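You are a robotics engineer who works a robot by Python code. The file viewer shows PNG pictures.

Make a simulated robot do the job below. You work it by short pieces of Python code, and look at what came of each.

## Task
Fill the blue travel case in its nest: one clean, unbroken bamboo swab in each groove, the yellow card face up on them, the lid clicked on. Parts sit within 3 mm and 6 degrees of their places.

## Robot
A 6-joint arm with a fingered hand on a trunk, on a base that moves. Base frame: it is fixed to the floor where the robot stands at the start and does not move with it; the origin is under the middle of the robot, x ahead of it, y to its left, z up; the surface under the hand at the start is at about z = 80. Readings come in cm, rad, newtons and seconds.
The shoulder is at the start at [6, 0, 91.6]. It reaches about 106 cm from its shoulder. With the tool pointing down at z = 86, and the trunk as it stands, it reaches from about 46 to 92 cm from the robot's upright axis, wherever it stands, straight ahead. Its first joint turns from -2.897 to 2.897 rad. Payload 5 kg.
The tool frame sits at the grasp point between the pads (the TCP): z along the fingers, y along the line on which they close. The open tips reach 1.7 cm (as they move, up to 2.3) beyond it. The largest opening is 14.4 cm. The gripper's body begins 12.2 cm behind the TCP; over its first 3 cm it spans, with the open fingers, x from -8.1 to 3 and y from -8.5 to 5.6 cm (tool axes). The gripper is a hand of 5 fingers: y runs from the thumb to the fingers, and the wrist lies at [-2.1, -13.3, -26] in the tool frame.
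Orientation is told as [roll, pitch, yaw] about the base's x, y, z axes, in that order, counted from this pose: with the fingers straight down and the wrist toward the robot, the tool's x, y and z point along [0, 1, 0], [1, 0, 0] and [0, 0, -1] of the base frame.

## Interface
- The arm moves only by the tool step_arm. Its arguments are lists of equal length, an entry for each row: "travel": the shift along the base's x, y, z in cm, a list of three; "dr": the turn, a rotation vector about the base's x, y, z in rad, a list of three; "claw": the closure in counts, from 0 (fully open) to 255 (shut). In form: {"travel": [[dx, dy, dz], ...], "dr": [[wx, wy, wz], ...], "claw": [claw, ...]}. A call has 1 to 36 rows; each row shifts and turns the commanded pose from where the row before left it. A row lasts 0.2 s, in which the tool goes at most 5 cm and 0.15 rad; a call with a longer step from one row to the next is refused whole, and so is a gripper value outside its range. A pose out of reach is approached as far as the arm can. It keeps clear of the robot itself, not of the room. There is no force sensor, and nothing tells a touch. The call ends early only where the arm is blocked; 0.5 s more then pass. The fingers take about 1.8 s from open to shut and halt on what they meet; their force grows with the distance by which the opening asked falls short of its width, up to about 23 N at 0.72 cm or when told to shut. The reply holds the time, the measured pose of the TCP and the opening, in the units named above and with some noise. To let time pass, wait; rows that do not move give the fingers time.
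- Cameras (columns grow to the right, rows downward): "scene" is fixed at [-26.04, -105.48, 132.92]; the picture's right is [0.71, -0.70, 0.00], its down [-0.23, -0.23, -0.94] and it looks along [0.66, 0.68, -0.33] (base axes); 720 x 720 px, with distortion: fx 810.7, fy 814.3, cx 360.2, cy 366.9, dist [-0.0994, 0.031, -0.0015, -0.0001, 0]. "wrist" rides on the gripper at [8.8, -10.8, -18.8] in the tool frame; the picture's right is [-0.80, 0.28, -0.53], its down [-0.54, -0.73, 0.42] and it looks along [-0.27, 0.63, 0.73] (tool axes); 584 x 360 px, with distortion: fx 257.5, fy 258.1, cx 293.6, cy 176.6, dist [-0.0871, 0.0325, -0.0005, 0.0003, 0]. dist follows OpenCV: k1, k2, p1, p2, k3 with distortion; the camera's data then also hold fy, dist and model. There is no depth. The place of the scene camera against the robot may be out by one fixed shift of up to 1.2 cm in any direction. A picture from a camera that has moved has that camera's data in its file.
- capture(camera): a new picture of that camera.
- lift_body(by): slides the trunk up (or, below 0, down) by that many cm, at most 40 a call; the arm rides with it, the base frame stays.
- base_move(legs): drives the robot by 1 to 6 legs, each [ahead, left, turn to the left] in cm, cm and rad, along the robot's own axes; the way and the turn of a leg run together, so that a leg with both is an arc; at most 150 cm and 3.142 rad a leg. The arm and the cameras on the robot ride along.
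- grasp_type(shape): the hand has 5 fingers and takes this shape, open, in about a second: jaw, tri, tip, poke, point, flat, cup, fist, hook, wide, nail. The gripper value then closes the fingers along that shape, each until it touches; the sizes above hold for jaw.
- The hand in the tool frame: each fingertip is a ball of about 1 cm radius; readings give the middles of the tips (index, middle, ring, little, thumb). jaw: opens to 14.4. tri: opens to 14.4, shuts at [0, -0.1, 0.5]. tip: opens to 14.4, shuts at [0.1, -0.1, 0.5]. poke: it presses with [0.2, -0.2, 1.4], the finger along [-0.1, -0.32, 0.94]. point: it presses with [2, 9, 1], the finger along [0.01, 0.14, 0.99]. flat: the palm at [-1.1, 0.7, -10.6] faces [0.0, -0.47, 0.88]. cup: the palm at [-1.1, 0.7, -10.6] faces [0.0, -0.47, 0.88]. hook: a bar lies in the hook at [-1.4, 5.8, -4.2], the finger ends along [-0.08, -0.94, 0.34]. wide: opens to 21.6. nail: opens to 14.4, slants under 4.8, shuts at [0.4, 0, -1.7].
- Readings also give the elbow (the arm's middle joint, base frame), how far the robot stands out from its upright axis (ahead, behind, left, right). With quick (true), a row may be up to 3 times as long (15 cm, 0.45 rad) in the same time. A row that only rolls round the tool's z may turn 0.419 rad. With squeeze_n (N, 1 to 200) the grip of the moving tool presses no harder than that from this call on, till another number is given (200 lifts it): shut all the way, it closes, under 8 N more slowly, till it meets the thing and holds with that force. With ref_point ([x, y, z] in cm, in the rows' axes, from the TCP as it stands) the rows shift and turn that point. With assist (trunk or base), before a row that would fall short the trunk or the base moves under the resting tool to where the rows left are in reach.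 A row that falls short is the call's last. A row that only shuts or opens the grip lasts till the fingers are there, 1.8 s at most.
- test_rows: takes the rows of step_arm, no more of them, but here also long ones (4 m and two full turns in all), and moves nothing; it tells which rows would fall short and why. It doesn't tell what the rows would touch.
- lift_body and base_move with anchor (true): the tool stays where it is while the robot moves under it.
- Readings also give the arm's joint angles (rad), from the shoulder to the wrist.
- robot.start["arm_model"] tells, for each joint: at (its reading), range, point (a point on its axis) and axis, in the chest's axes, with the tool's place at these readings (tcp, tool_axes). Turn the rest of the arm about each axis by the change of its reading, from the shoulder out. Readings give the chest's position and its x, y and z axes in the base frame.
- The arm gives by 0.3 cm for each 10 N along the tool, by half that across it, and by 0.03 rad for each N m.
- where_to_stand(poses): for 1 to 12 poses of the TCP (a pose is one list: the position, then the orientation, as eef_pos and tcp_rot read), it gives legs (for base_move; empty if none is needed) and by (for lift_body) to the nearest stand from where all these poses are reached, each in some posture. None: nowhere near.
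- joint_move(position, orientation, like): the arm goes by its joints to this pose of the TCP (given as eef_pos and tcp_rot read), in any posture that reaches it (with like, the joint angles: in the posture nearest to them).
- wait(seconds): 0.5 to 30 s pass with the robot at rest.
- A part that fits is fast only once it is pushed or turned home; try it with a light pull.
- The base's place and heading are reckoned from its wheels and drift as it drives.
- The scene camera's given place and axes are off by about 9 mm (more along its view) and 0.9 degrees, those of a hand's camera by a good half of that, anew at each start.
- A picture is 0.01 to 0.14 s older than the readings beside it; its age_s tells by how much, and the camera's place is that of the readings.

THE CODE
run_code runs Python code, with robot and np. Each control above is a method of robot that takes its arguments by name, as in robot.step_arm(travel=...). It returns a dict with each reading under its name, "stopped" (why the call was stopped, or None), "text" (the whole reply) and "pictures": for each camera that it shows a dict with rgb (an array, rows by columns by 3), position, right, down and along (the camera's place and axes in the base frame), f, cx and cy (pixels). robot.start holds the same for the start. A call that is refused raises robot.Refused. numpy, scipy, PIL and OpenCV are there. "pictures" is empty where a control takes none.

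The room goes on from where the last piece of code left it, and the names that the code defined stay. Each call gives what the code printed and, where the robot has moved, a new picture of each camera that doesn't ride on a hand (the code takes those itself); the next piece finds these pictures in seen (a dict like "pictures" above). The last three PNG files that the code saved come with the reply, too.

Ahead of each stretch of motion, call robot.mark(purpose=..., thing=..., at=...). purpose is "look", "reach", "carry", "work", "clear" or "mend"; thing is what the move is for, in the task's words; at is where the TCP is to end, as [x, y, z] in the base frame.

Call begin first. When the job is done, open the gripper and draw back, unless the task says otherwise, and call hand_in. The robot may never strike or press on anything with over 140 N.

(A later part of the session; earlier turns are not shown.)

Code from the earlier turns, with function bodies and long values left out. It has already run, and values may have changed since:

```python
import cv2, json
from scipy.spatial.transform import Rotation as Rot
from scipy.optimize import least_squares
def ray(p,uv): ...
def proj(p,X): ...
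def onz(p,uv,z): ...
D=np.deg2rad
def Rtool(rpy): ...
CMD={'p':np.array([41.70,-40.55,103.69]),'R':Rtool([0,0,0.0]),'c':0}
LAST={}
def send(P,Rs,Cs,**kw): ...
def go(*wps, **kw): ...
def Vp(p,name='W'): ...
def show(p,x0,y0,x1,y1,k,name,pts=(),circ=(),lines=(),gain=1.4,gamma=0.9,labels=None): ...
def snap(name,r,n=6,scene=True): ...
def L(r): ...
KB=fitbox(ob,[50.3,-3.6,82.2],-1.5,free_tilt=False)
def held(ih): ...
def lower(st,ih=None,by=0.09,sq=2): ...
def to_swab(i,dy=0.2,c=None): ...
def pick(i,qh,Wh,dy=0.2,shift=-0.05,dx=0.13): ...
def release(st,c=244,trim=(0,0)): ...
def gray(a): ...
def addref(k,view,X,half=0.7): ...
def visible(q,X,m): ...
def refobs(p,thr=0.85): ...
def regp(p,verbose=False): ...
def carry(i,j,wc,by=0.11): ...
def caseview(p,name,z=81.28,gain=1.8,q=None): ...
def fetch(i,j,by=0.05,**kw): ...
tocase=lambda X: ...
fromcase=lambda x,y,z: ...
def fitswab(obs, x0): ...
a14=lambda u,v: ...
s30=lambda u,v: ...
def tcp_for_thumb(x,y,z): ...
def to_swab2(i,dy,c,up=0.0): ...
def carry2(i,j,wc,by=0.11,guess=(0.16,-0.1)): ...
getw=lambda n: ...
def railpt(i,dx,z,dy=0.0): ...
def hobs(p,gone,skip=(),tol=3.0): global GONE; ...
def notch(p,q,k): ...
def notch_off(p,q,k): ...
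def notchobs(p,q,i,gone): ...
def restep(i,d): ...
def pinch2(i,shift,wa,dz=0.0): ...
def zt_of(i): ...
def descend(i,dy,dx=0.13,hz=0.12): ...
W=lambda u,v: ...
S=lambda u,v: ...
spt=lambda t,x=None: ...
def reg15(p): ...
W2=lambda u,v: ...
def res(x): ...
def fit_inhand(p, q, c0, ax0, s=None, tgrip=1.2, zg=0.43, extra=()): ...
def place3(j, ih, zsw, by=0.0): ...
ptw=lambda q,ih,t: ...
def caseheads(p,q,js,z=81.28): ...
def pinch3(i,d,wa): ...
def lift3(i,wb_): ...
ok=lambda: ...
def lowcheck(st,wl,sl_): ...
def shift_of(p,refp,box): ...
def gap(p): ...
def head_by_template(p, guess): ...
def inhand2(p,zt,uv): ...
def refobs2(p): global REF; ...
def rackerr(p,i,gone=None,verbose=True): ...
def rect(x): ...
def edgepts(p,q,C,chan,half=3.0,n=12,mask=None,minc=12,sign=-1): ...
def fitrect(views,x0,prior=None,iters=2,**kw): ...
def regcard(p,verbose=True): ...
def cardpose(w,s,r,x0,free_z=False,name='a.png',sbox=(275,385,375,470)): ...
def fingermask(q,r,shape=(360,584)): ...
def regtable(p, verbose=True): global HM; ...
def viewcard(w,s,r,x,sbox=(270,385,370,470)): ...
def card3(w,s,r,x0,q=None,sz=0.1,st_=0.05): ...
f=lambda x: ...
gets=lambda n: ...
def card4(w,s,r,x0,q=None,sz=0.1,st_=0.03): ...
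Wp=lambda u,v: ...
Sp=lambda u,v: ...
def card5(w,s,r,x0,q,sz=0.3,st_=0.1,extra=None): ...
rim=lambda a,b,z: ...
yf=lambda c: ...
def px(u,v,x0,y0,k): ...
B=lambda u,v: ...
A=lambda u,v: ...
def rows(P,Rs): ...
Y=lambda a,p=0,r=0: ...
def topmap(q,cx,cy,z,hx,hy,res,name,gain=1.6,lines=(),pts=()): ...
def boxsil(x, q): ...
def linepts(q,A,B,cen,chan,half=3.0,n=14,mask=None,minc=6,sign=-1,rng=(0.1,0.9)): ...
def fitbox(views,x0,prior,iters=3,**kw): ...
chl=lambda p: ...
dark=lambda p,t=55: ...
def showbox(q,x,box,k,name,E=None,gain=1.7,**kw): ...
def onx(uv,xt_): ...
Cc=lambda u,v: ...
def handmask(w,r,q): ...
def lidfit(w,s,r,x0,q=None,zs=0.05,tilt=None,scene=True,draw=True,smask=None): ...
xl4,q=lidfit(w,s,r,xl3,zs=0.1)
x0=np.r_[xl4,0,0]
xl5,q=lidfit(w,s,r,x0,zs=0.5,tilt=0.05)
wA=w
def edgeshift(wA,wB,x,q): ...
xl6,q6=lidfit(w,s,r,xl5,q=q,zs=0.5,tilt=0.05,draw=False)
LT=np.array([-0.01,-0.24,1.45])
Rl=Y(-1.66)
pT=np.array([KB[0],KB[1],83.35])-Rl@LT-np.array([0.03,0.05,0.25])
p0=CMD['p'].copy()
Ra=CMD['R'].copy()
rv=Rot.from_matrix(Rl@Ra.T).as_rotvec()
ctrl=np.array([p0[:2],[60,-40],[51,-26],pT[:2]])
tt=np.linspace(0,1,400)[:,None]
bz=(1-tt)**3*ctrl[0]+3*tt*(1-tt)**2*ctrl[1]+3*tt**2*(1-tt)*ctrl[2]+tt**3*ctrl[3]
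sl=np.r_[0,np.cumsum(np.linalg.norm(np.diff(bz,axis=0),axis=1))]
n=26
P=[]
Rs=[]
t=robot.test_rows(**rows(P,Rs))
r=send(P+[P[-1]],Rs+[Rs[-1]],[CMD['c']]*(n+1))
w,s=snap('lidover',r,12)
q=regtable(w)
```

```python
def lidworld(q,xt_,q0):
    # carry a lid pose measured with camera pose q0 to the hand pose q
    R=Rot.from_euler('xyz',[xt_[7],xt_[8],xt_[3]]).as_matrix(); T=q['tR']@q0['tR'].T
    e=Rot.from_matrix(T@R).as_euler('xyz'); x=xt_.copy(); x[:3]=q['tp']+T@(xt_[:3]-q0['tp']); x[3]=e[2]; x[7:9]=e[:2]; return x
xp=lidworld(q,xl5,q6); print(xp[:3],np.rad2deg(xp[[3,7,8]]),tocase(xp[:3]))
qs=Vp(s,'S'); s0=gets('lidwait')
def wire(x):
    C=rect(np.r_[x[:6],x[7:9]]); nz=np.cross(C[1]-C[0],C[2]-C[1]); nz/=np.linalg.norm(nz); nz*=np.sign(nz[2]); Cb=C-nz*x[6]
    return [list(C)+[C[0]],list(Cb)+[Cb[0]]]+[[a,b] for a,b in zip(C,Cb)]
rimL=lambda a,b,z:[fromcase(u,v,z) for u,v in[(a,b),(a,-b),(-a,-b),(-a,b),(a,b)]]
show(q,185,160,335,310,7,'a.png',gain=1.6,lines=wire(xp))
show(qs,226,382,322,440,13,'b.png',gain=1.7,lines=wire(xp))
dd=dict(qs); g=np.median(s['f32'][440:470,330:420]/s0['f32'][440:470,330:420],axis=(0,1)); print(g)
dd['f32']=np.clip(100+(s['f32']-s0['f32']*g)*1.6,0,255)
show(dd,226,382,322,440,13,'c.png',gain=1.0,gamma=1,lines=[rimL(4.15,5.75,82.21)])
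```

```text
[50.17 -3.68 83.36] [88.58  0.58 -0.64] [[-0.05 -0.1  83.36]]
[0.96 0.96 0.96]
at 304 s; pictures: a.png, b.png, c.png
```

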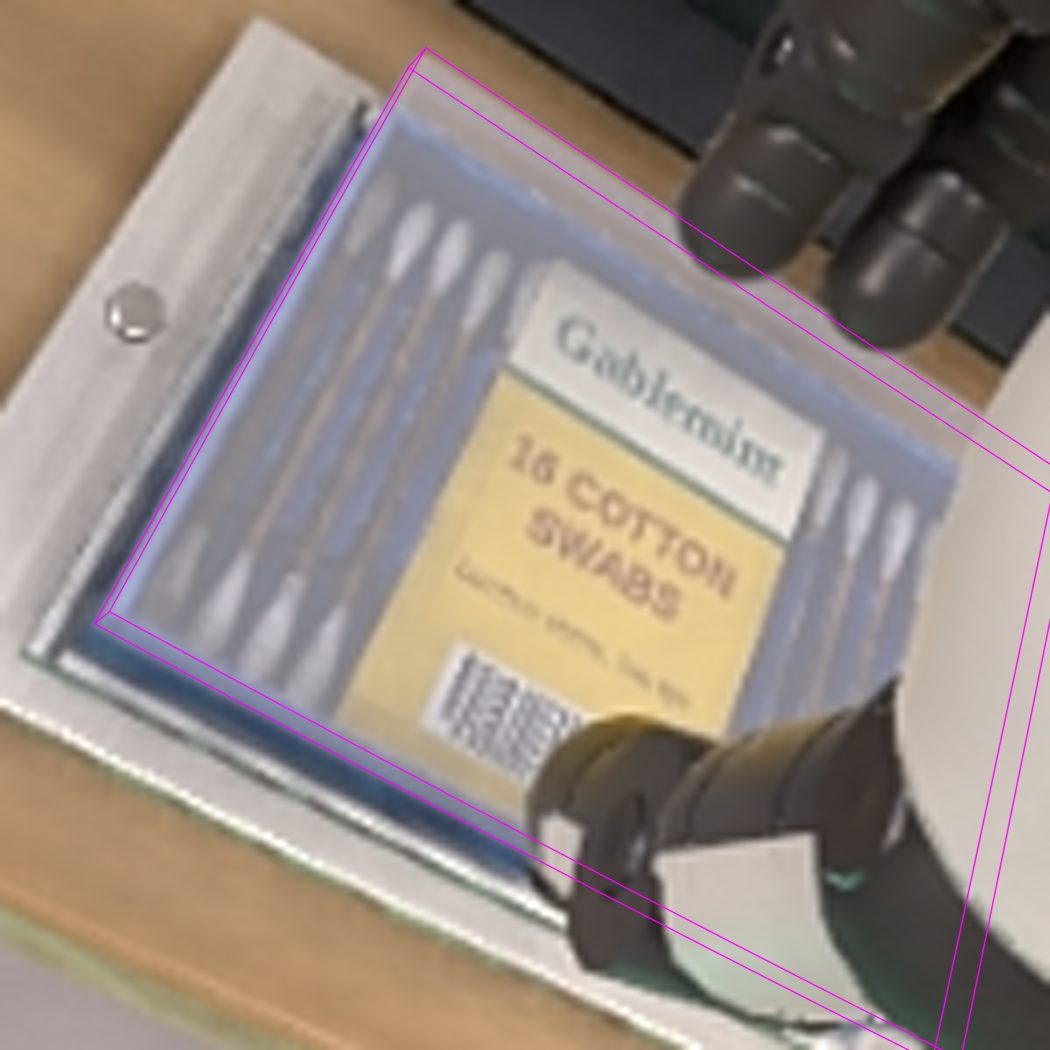

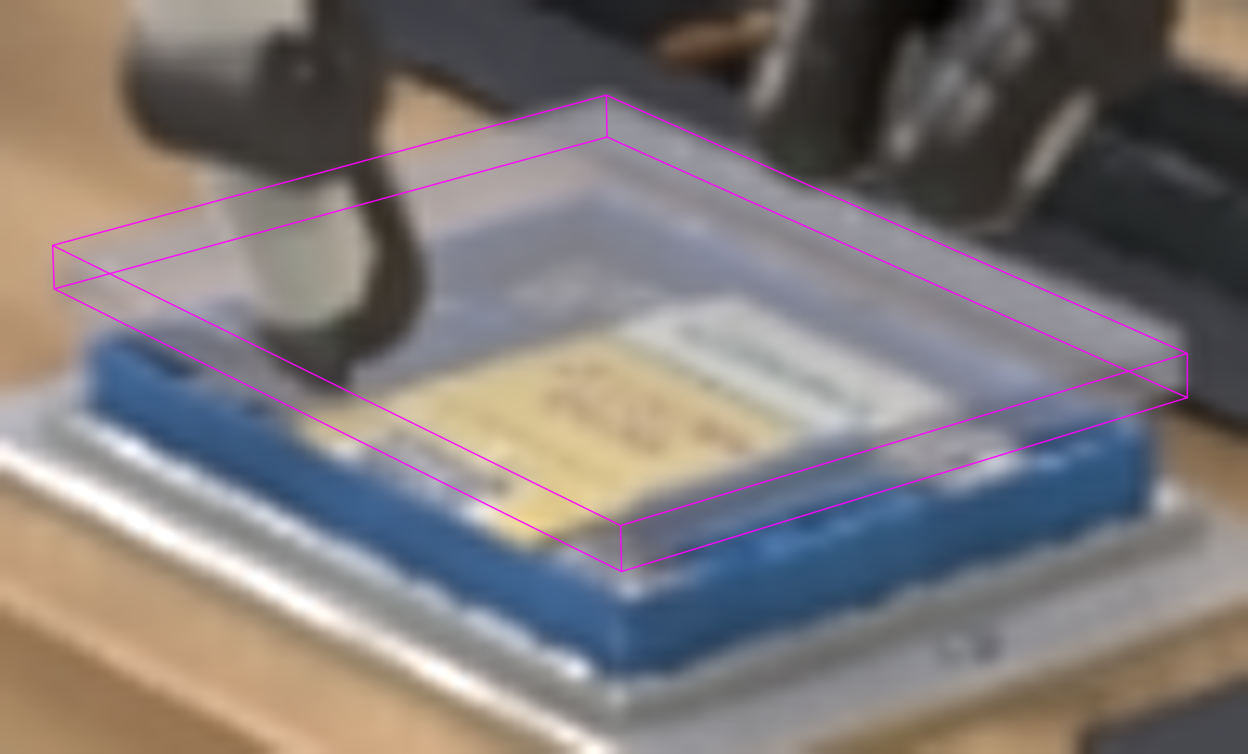

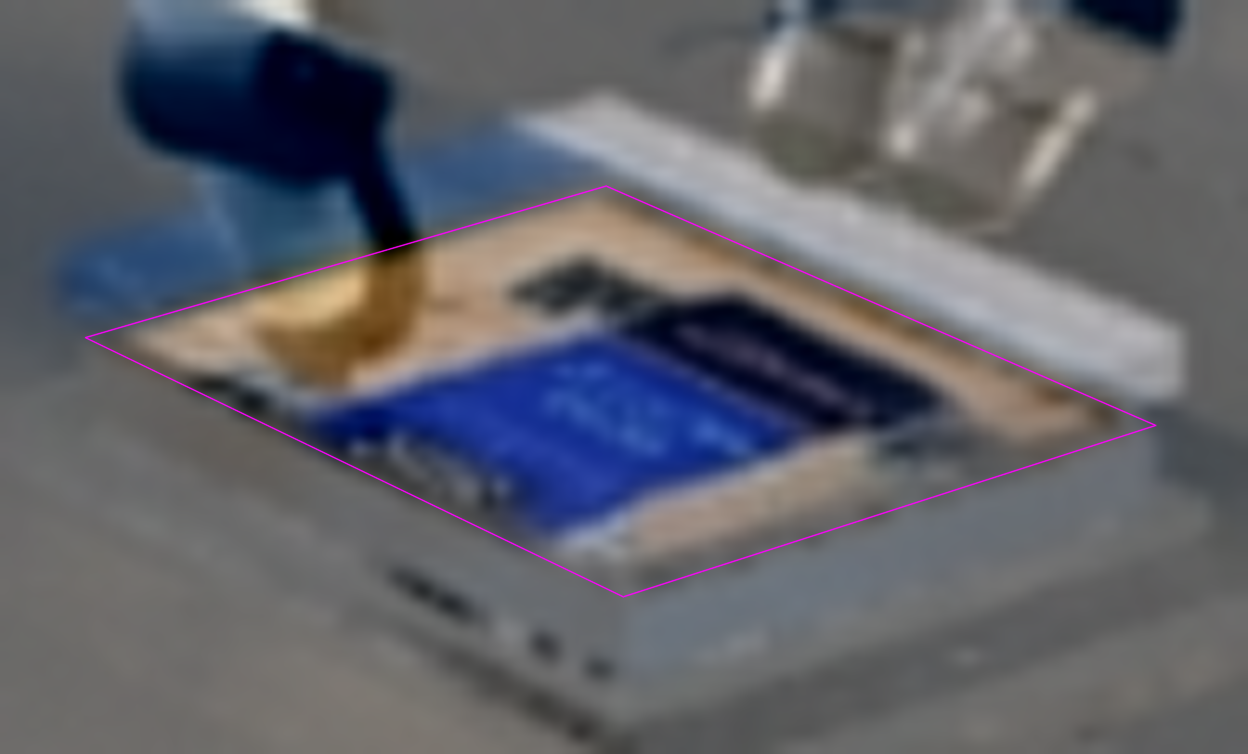

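```python
def alphamap(s,s0,Cl=None):
    g=np.median(s['f32'][440:470,330:420]/s0['f32'][440:470,330:420],axis=(0,1)); I=s['f32'].astype(float); I0=s0['f32']*g
    if Cl is None:
        m=np.zeros((720,720),np.uint8); cv2.fillPoly(m,[np.array([[262,402],[273,393],[310,408],[270,420],[258,414]],np.int32)],1); m=m>0
        A=np.c_[I0[m].ravel(),np.tile(np.eye(3),(m.sum(),1))]; c=np.linalg.lstsq(A,I[m].ravel(),rcond=None)[0]; Cl=c[1:]/(1-c[0]); print('alpha',1-c[0],'colour',Cl)
    d=Cl-I0; return ((I-I0)*d).sum(-1)/((d*d).sum(-1)+150),Cl
al,Cl=alphamap(s,s0)
dd['f32']=np.repeat(np.clip(al*250+40,0,255)[...,None],3,-1)
Ms=np.zeros((720,720),np.uint8)
tips=[q['tp']+q['tR']@np.array(t) for t in np.array(r['fingertips'])[[0,1,4]]]
for k,t in enumerate(tips):
    a,b=proj(qs,[t+[0,0,-0.2 if k==2 else 0.4],t+[0,0,5]]);cv2.line(Ms,tuple(a.astype(int)),tuple(b.astype(int)),1,11 if k==2 else 6)
def chw(w):
    f=w['f32'].astype(float); return f[...,2]-0.55*f[...,0], f[...,0]
def lidfit2(w,s,r,q,x0,al,Ms,zs=0.3,ts=0.03):
    qs=Vp(s,'S'); x=np.array(x0,float); Mw=handmask(w,r,q)&~(w['f32'].max(-1)<52)|fingermask(q,r); c1,c2=chw(w)
    for it in range(3):
        ed,C=boxsil(x,q); cen=proj(q,C.mean(0))[0]; Ew=[]
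        for A,B,k in ed: Ew.append(linepts(q,A,B,cen,c1 if k=='top' else c2,mask=Mw,half=1.8,n=24,minc=5,rng=(0.04,0.96)))
        ed,C=boxsil(x,qs); cen=proj(qs,C.mean(0))[0]; Es=[linepts(qs,A,B,cen,al*100,mask=Ms>0,half=2.2,n=20,minc=12,rng=(0.06,0.94)) for A,B,k in ed]
        def res(x):
            o=[]
            for qq,pts in ((q,Ew),(qs,Es)):
                for (A,B,k),uv in zip(boxsil(x,qq)[0],pts):
                    if len(uv)==0: continue
                    n_=np.cross(A-qq['position'],B-qq['position']);n_/=np.linalg.norm(n_)
                    d=ray(qq,uv);d/=np.linalg.norm(d,axis=1)[:,None];o.append(d@n_*qq['f']/0.3)
            o.append([(x[2]-x0[2])/zs,(x[4]-12.1)/0.03,(x[5]-8.78)/0.03,(x[6]-0.59)/0.02,(x[7]-x0[7])/ts,(x[8]-x0[8])/ts]); return np.concatenate(o)
        rr=least_squares(res,x,loss='soft_l1');x=rr.x
    print('lid in case frame',tocase(x[:3]).round(3),'yaw rel',(np.rad2deg(x[3]-KB[3])-90).round(2),'tilt',np.rad2deg(x[7:]).round(2),'size',x[4:7].round(2),[len(e) for e in Ew],[len(e) for e in Es],np.sqrt(np.mean(rr.fun**2)).round(2))
    print(' corners',tocase(rect(np.r_[x[:6],x[7:9]])).round(2).tolist())
    return x,Ew,Es
xq,Ew,Es=lidfit2(w,s,r,q,xp,al,Ms)
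show(q,185,160,335,310,7,'a.png',gain=1.6,lines=wire(xq)[:2],pts=[onz(q,u,83)[0] for e in Ew for u in e])
show(dd,226,382,322,440,13,'b.png',gain=1.0,gamma=1,lines=wire(xq),pts=[onz(qs,u,83)[0] for e in Es for u in e])
```

```text
alpha 0.6844549354462597 colour [90.11 87.82 91.77]
lid in case frame [[-0.08 -0.03 83.42]] yaw rel -0.17 tilt [-0.74  0.56] size [11.97  8.66  0.77] [0, 9, 23, 10] [19, 16, 10, 15] 1.67
 corners [[-4.43, -6.0, 83.43], [4.24, -6.03, 83.54], [4.27, 5.94, 83.42], [-4.39, 5.96, 83.31]]
at 304 s; pictures: a.png, b.png
```

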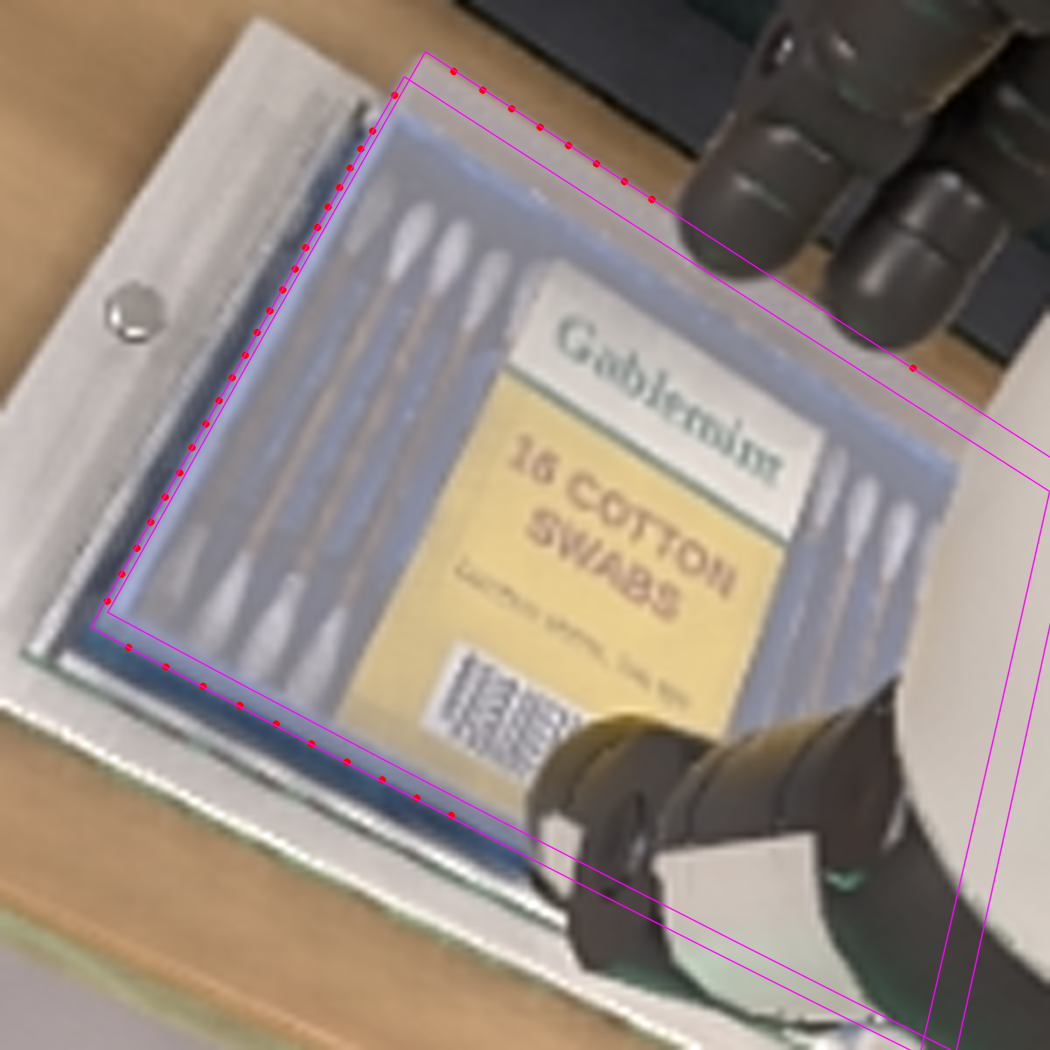

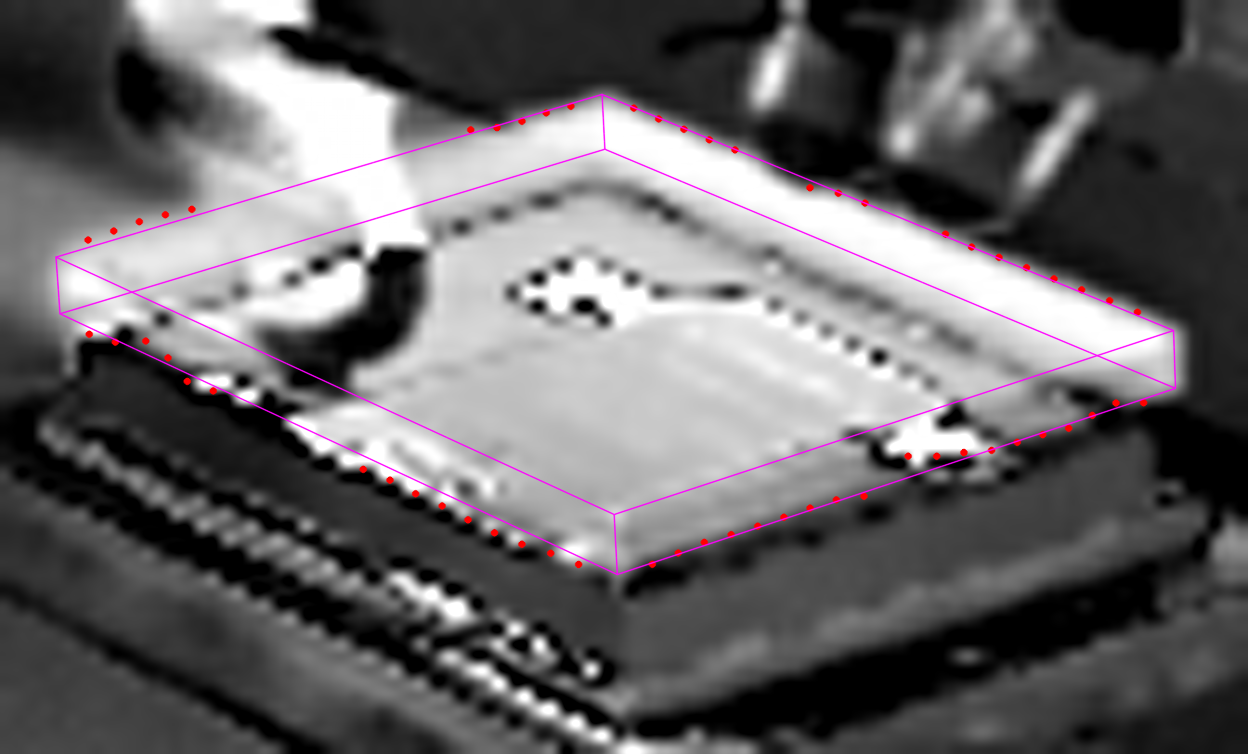

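```python
Rl2=Rtool([D(0.3),D(0.35),D(-1.52)])
lc=CMD['p']+CMD['R']@LT
p1=lc+[0.07,0.06,-0.3]-Rl2@LT; p2=p1+[0,0,-0.55]
robot.mark(purpose='carry',thing='lid',at=[float(v) for v in p2])
r=go(dict(p=p1,R=Rl2,n=2),dict(p=p2,n=3,ease=False),dict(n=1))
w,s=snap('liddown',r,12); print(r['fingertips'])
qprev=q; q=regtable(w); qs=Vp(s,'S')
xp2=lidworld(q,xq,qprev); print('predicted',tocase(xp2[:3]),np.rad2deg(xp2[[3,7,8]]))
print('edge shift in the hand',edgeshift(getw('lidover'),w,xp2,q))
show(q,185,160,335,310,7,'a.png',gain=1.6)
show(qs,226,382,322,440,13,'b.png',gain=1.7)
show(qs,226,382,322,440,13,'c.png',gain=1.7,lines=wire(xp2))
```

```text
t 305.0 pos [50.43, -3.7, 84.02] rot [0.002, 0.009, -0.033] w 6.35 stop None | cmd [50.51 -3.57 83.7 ] [0.005, 0.006, -0.027]
[[1.23, 4.17, 0.66], [-1.23, 4.48, 0.58], [-3.55, -0.61, -9.32], [-5.34, -0.73, -9.97], [-0.04, -4.33, 0.48]]
['nestFL', 'nestFR', 'nestBL', 'cFR']
reg n 4 tcp [50.56 -3.62 83.96] -cmd [ 0.05 -0.05  0.27] drot [-0.16 -0.04  0.02] rms 0.11
predicted [[ 0.07  0.03 82.57]] [88.57 -0.47  0.31]
edge shift in the hand [None, 0.23, -0.44, -0.15]
at 305 s; pictures: scene, a.png, b.png, c.png
```

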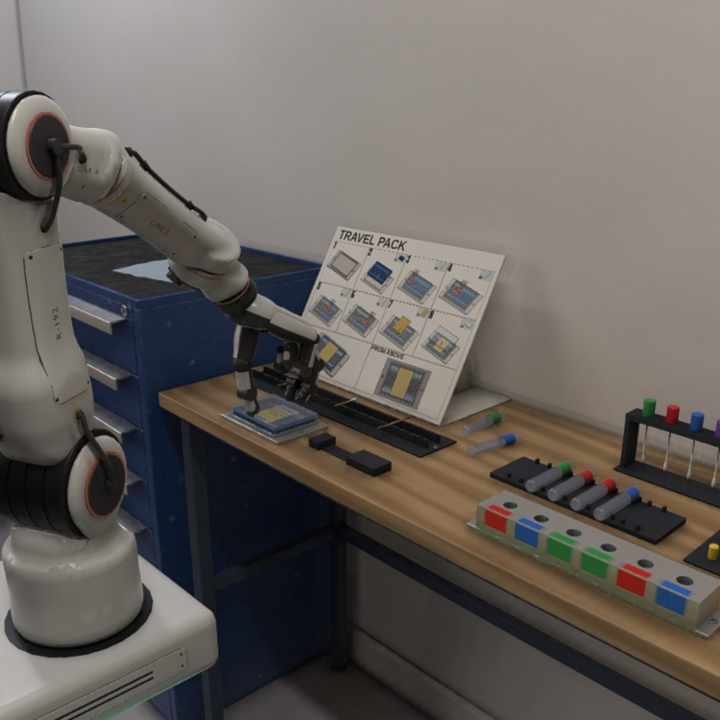

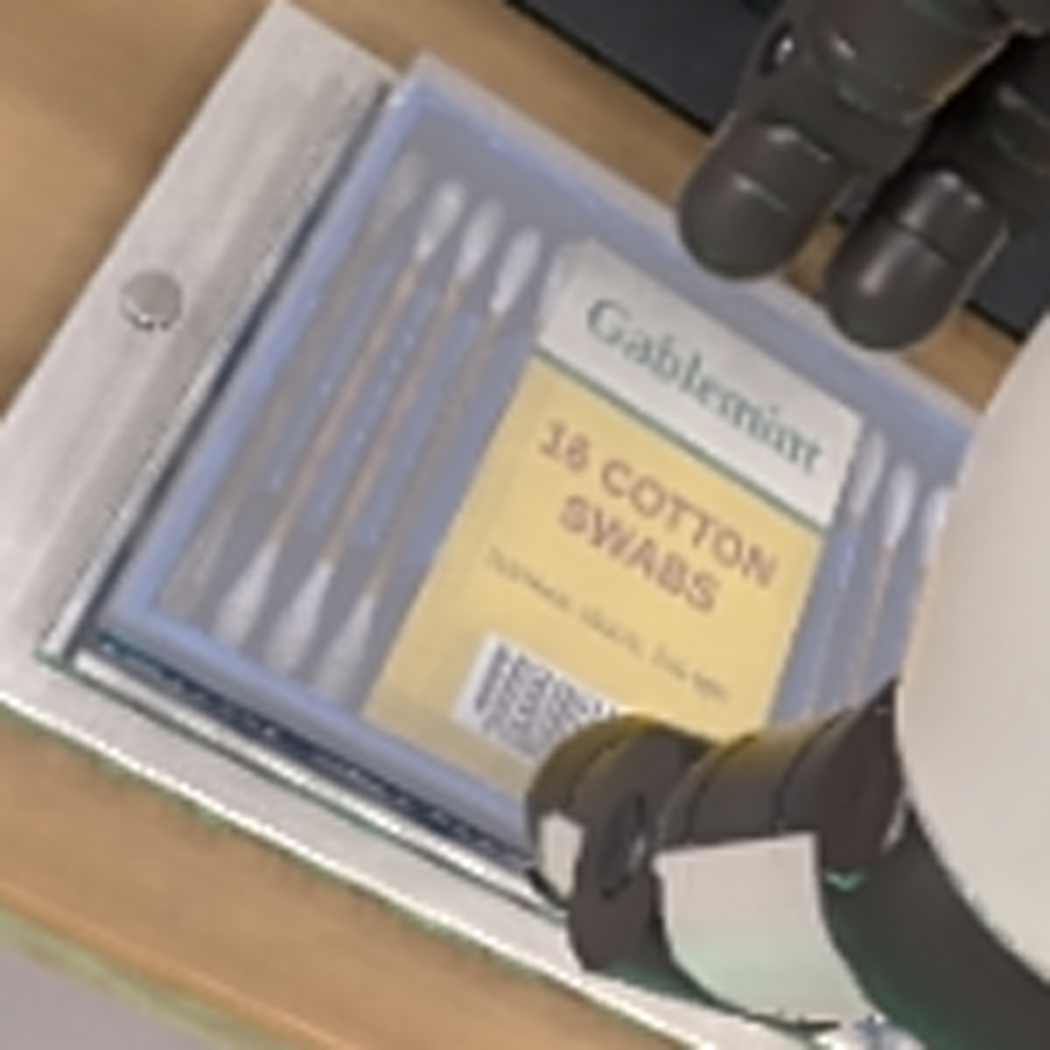

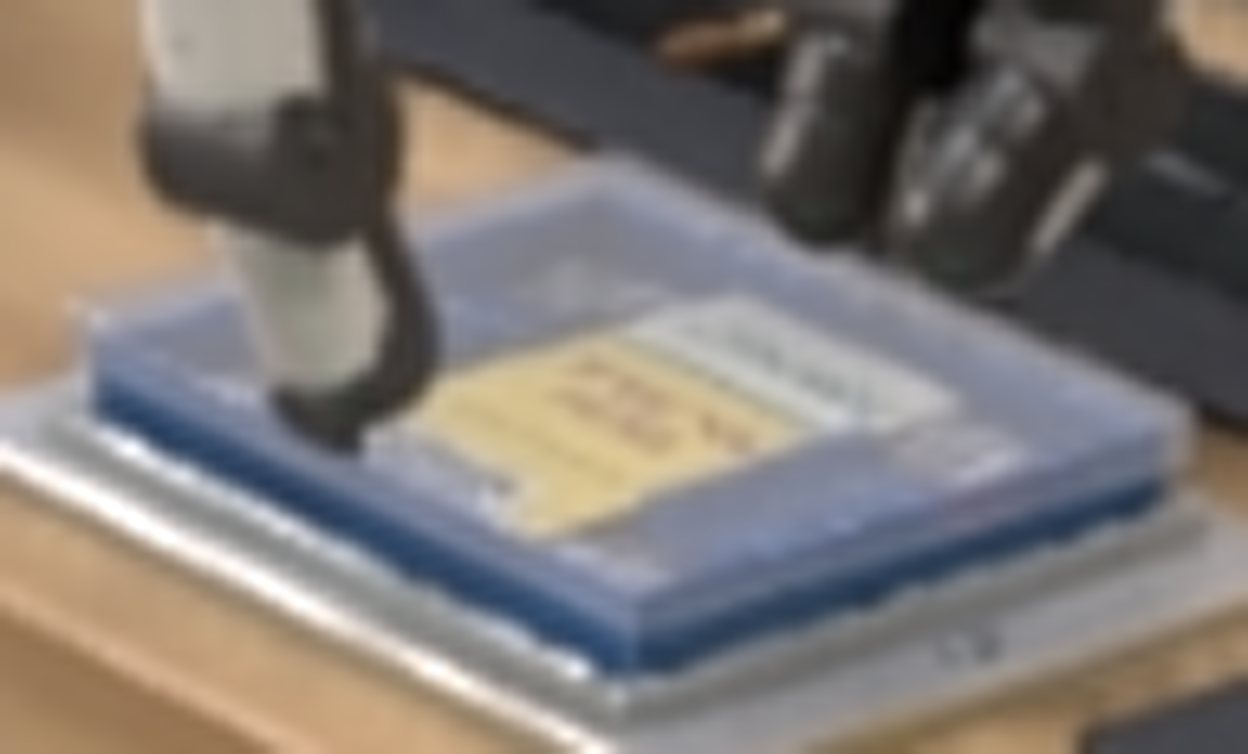

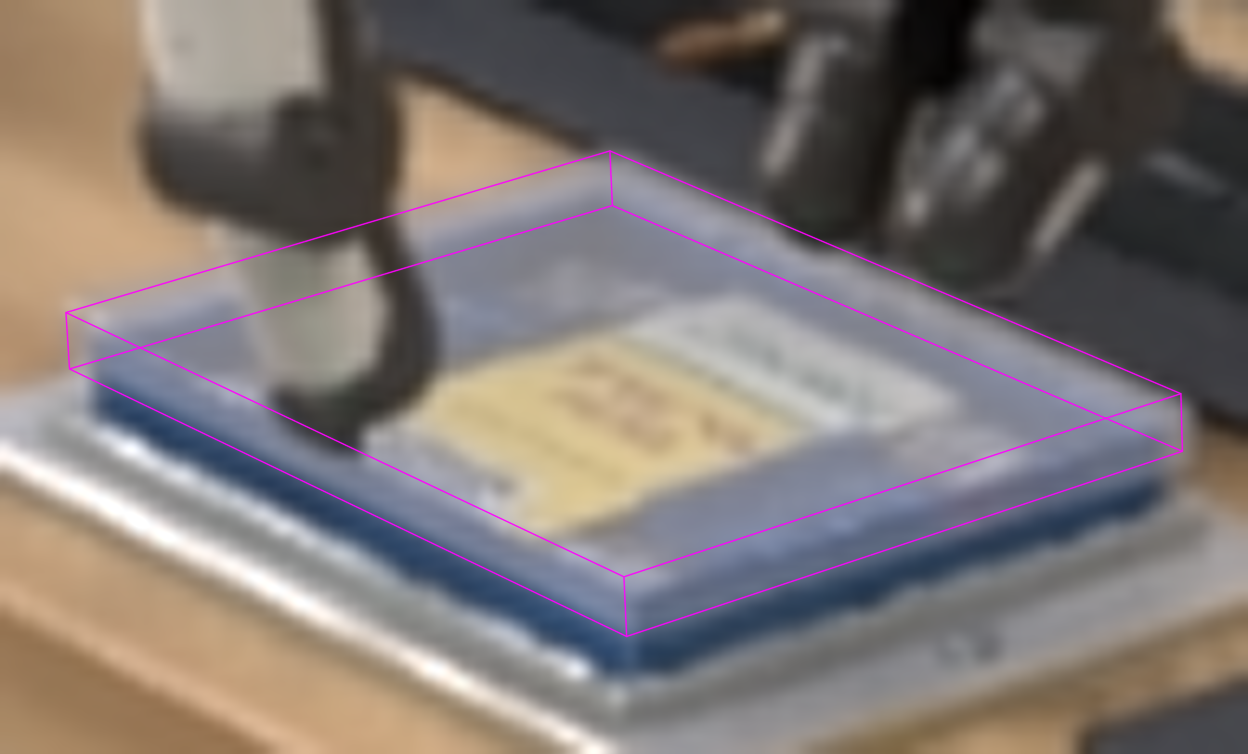

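```python
p1=CMD['p']+[0,0,-0.65]
robot.mark(purpose='work',thing='lid',at=[float(v) for v in p1])
r=go(dict(p=p1,n=4,ease=False),dict(n=1))
w,s=snap('lidpress1',r,12); print(r['fingertips'])
qprev=q; q=regtable(w); qs=Vp(s,'S')
xp3=lidworld(q,xp2,qprev); print('predicted',tocase(xp3[:3]),np.rad2deg(xp3[[3,7,8]]))
print('edge shift in the hand',edgeshift(getw('liddown'),w,xp3,q))
show(q,185,160,335,310,7,'a.png',gain=1.6)
show(qs,226,382,322,440,13,'b.png',gain=1.7)
```

```text
t 306.1 pos [50.48, -3.67, 83.95] rot [0.004, 0.002, -0.032] w 6.35 stop None | cmd [50.51 -3.57 83.05] [0.005, 0.006, -0.027]
[[1.26, 4.04, 0.59], [-1.18, 4.36, 0.49], [-3.55, -0.61, -9.32], [-5.34, -0.73, -9.97], [-0.04, -4.33, 0.48]]
['nestFL', 'nestFR', 'nestBL']
reg n 3 tcp [50.59 -3.6  83.79] -cmd [ 0.09 -0.03  0.74] drot [-0.06  0.03 -0.04] rms 0.2
predicted [[ 0.11  0.05 82.39]] [88.55 -0.66  0.18]
edge shift in the hand [None, -0.37, -0.31, None]
at 306 s; pictures: scene, a.png, b.png
```

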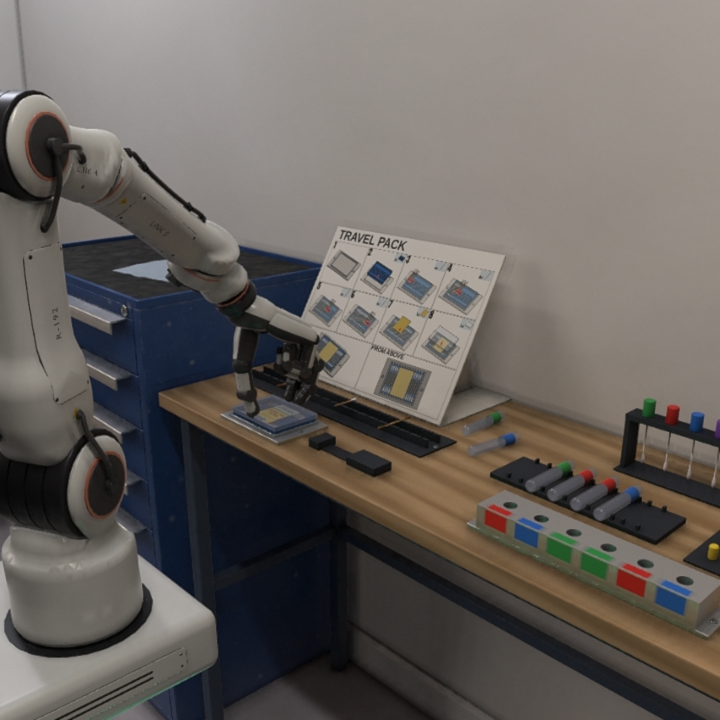

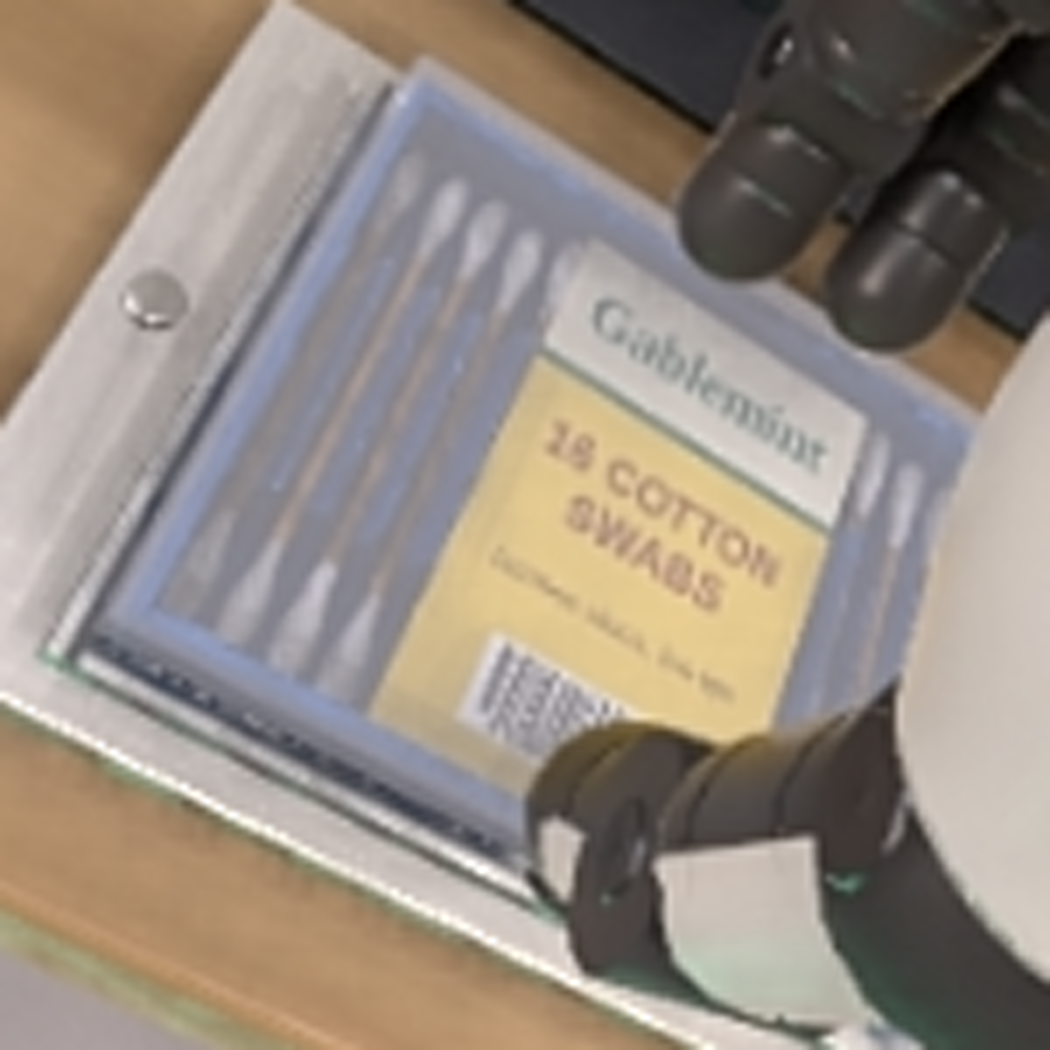

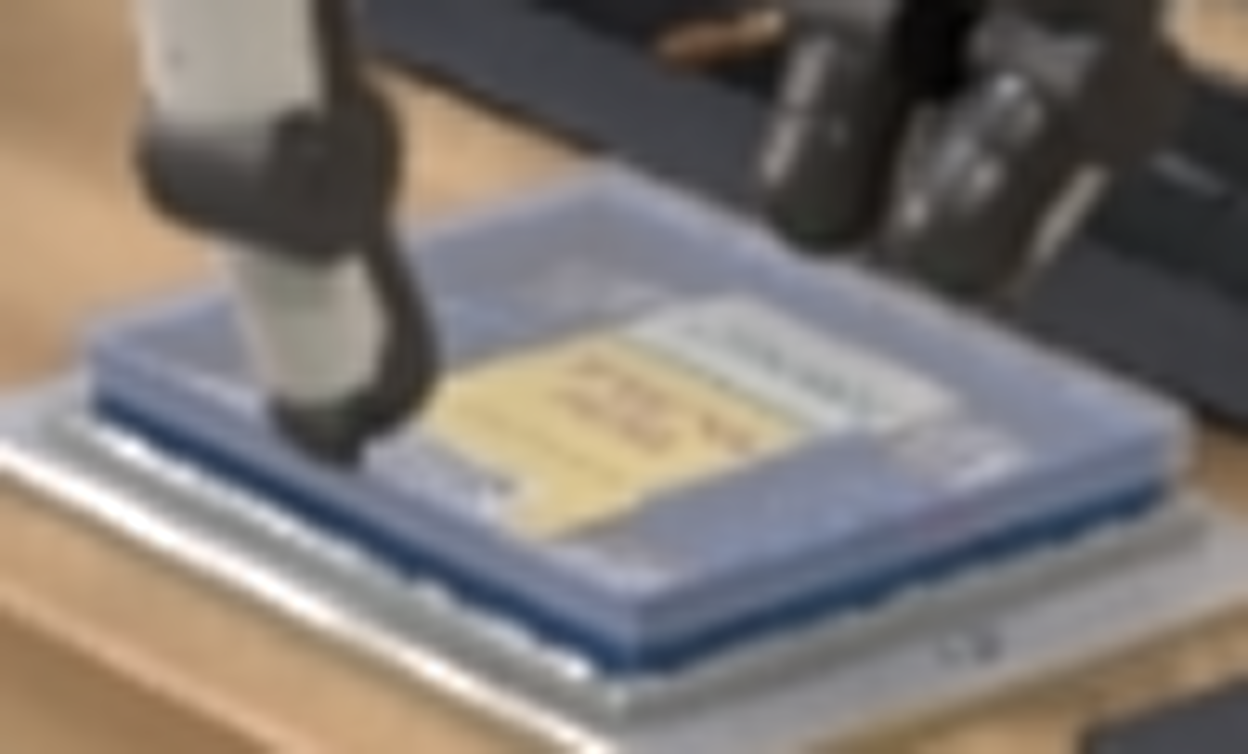

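```python
p1=CMD['p']+[0,0,-0.48]
robot.mark(purpose='work',thing='lid',at=[float(v) for v in p1])
r=go(dict(p=p1,n=3,ease=False),dict(n=1))
w,s=snap('lidpress2',r,12); print(r['fingertips'])
qprev=q; q=regtable(w); qs=Vp(s,'S')
xp4=lidworld(q,xp3,qprev); print('predicted',tocase(xp4[:3]),np.rad2deg(xp4[[3,7,8]]))
show(q,185,160,335,310,7,'a.png',gain=1.6)
show(qs,226,382,322,440,13,'b.png',gain=1.7)
s1=gets('lidpress1'); g=np.median(s['f32'][440:470,330:420]/s1['f32'][440:470,330:420],axis=(0,1))
dd=dict(qs); dd['f32']=np.clip(110+(s['f32']-s1['f32']*g)*4,0,255); show(dd,226,382,322,440,13,'c.png',gain=1.0,gamma=1)
```

```text
t 307.0 pos [50.69, -3.68, 83.67] rot [0.003, -0.002, -0.034] w 6.37 stop None | cmd [50.51 -3.57 82.57] [0.005, 0.006, -0.027]
[[1.2, 3.99, 0.53], [-1.18, 4.36, 0.49], [-3.55, -0.61, -9.32], [-5.34, -0.73, -9.97], [-0.03, -4.48, 0.33]]
['nestFL', 'nestFR']
reg n 2 tcp [50.68 -3.54 83.61] -cmd [0.17 0.03 1.04] drot [-0.03  0.02 -0.01] rms 0.14
predicted [[ 0.2   0.12 82.21]] [88.52 -0.76  0.18]
at 307 s; pictures: scene, a.png, b.png, c.png
```

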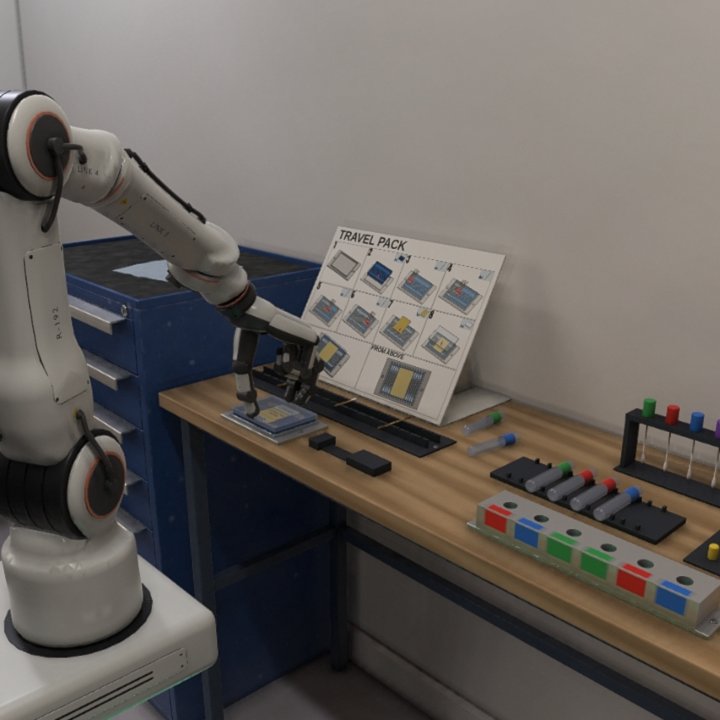

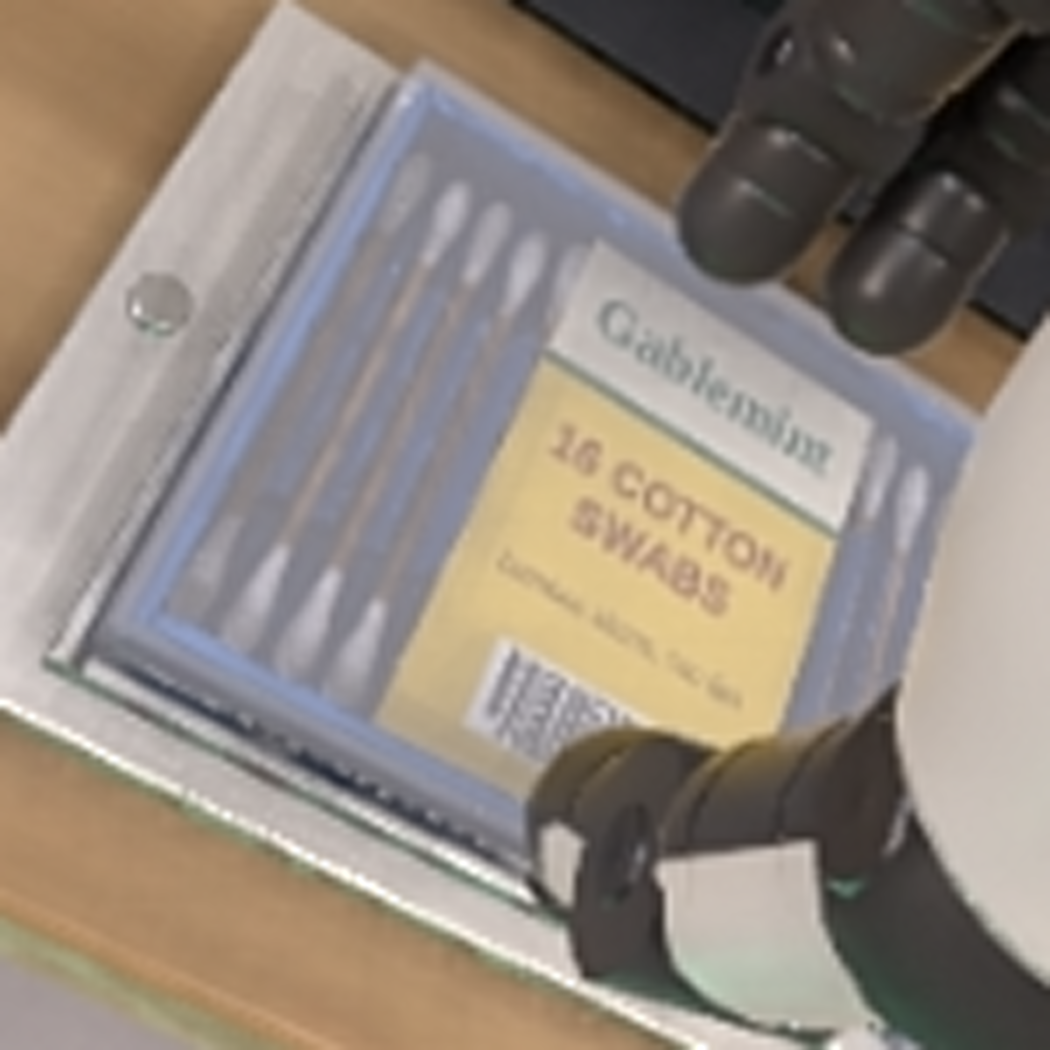

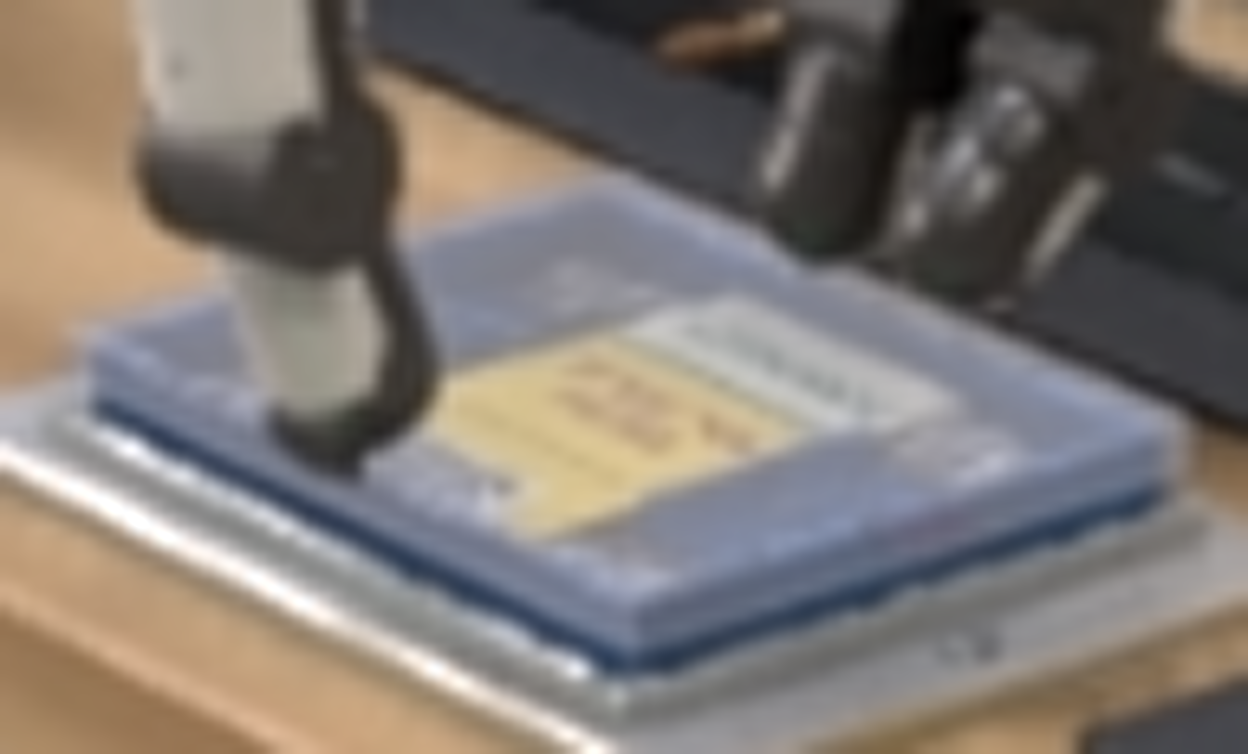

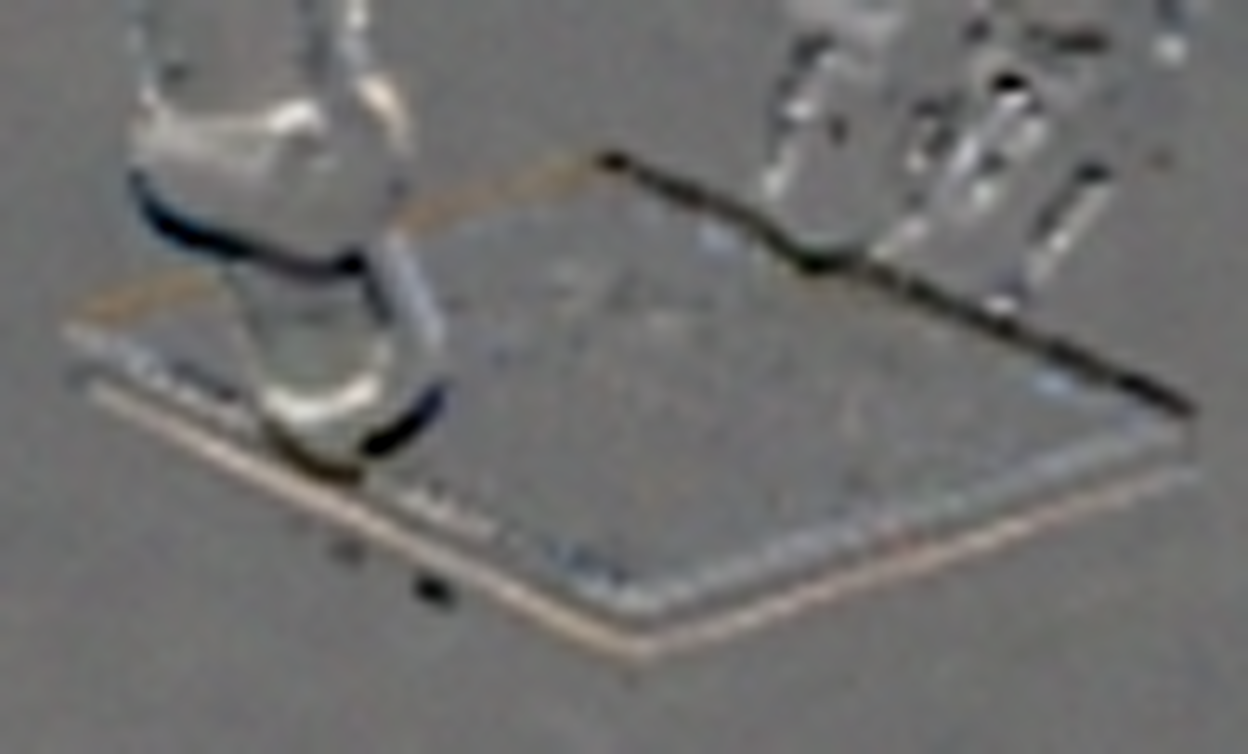

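```python
p1=CMD['p'].copy(); p1[2]=83.45; p2=p1+[0,0,0.36]
robot.mark(purpose='work',thing='lid',at=[float(v) for v in p2])
r=go(dict(p=p1,n=3,ease=False),dict(p=p2,n=2,ease=False),dict(n=1))
w,s=snap('lidpull',r,12); print(r['fingertips'])
qprev=q; q=regtable(w); qs=Vp(s,'S')
show(q,185,160,335,310,7,'a.png',gain=1.6)
show(qs,226,382,322,440,13,'b.png',gain=1.7)
s1=gets('lidpress2'); g=np.median(s['f32'][440:470,330:420]/s1['f32'][440:470,330:420],axis=(0,1))
dd=dict(qs); dd['f32']=np.clip(110+(s['f32']-s1['f32']*g)*4,0,255); show(dd,226,382,322,440,13,'c.png',gain=1.0,gamma=1)
```

```text
t 308.3 pos [50.36, -3.71, 84.16] rot [0.003, 0.011, -0.031] w 6.36 stop None | cmd [50.51 -3.57 83.81] [0.005, 0.006, -0.027]
[[1.36, 4.1, 0.63], [-1.13, 4.41, 0.57], [-3.55, -0.61, -9.32], [-5.34, -0.73, -9.97], [0.0, -4.32, 0.4]]
['nestFL', 'nestFR', 'nestBL', 'cFR']
reg n 4 tcp [50.51 -3.62 84.  ] -cmd [ 0.01 -0.05  0.19] drot [-0.18 -0.07 -0.03] rms 0.16
at 308 s; pictures: scene, a.png, b.png, c.png
```

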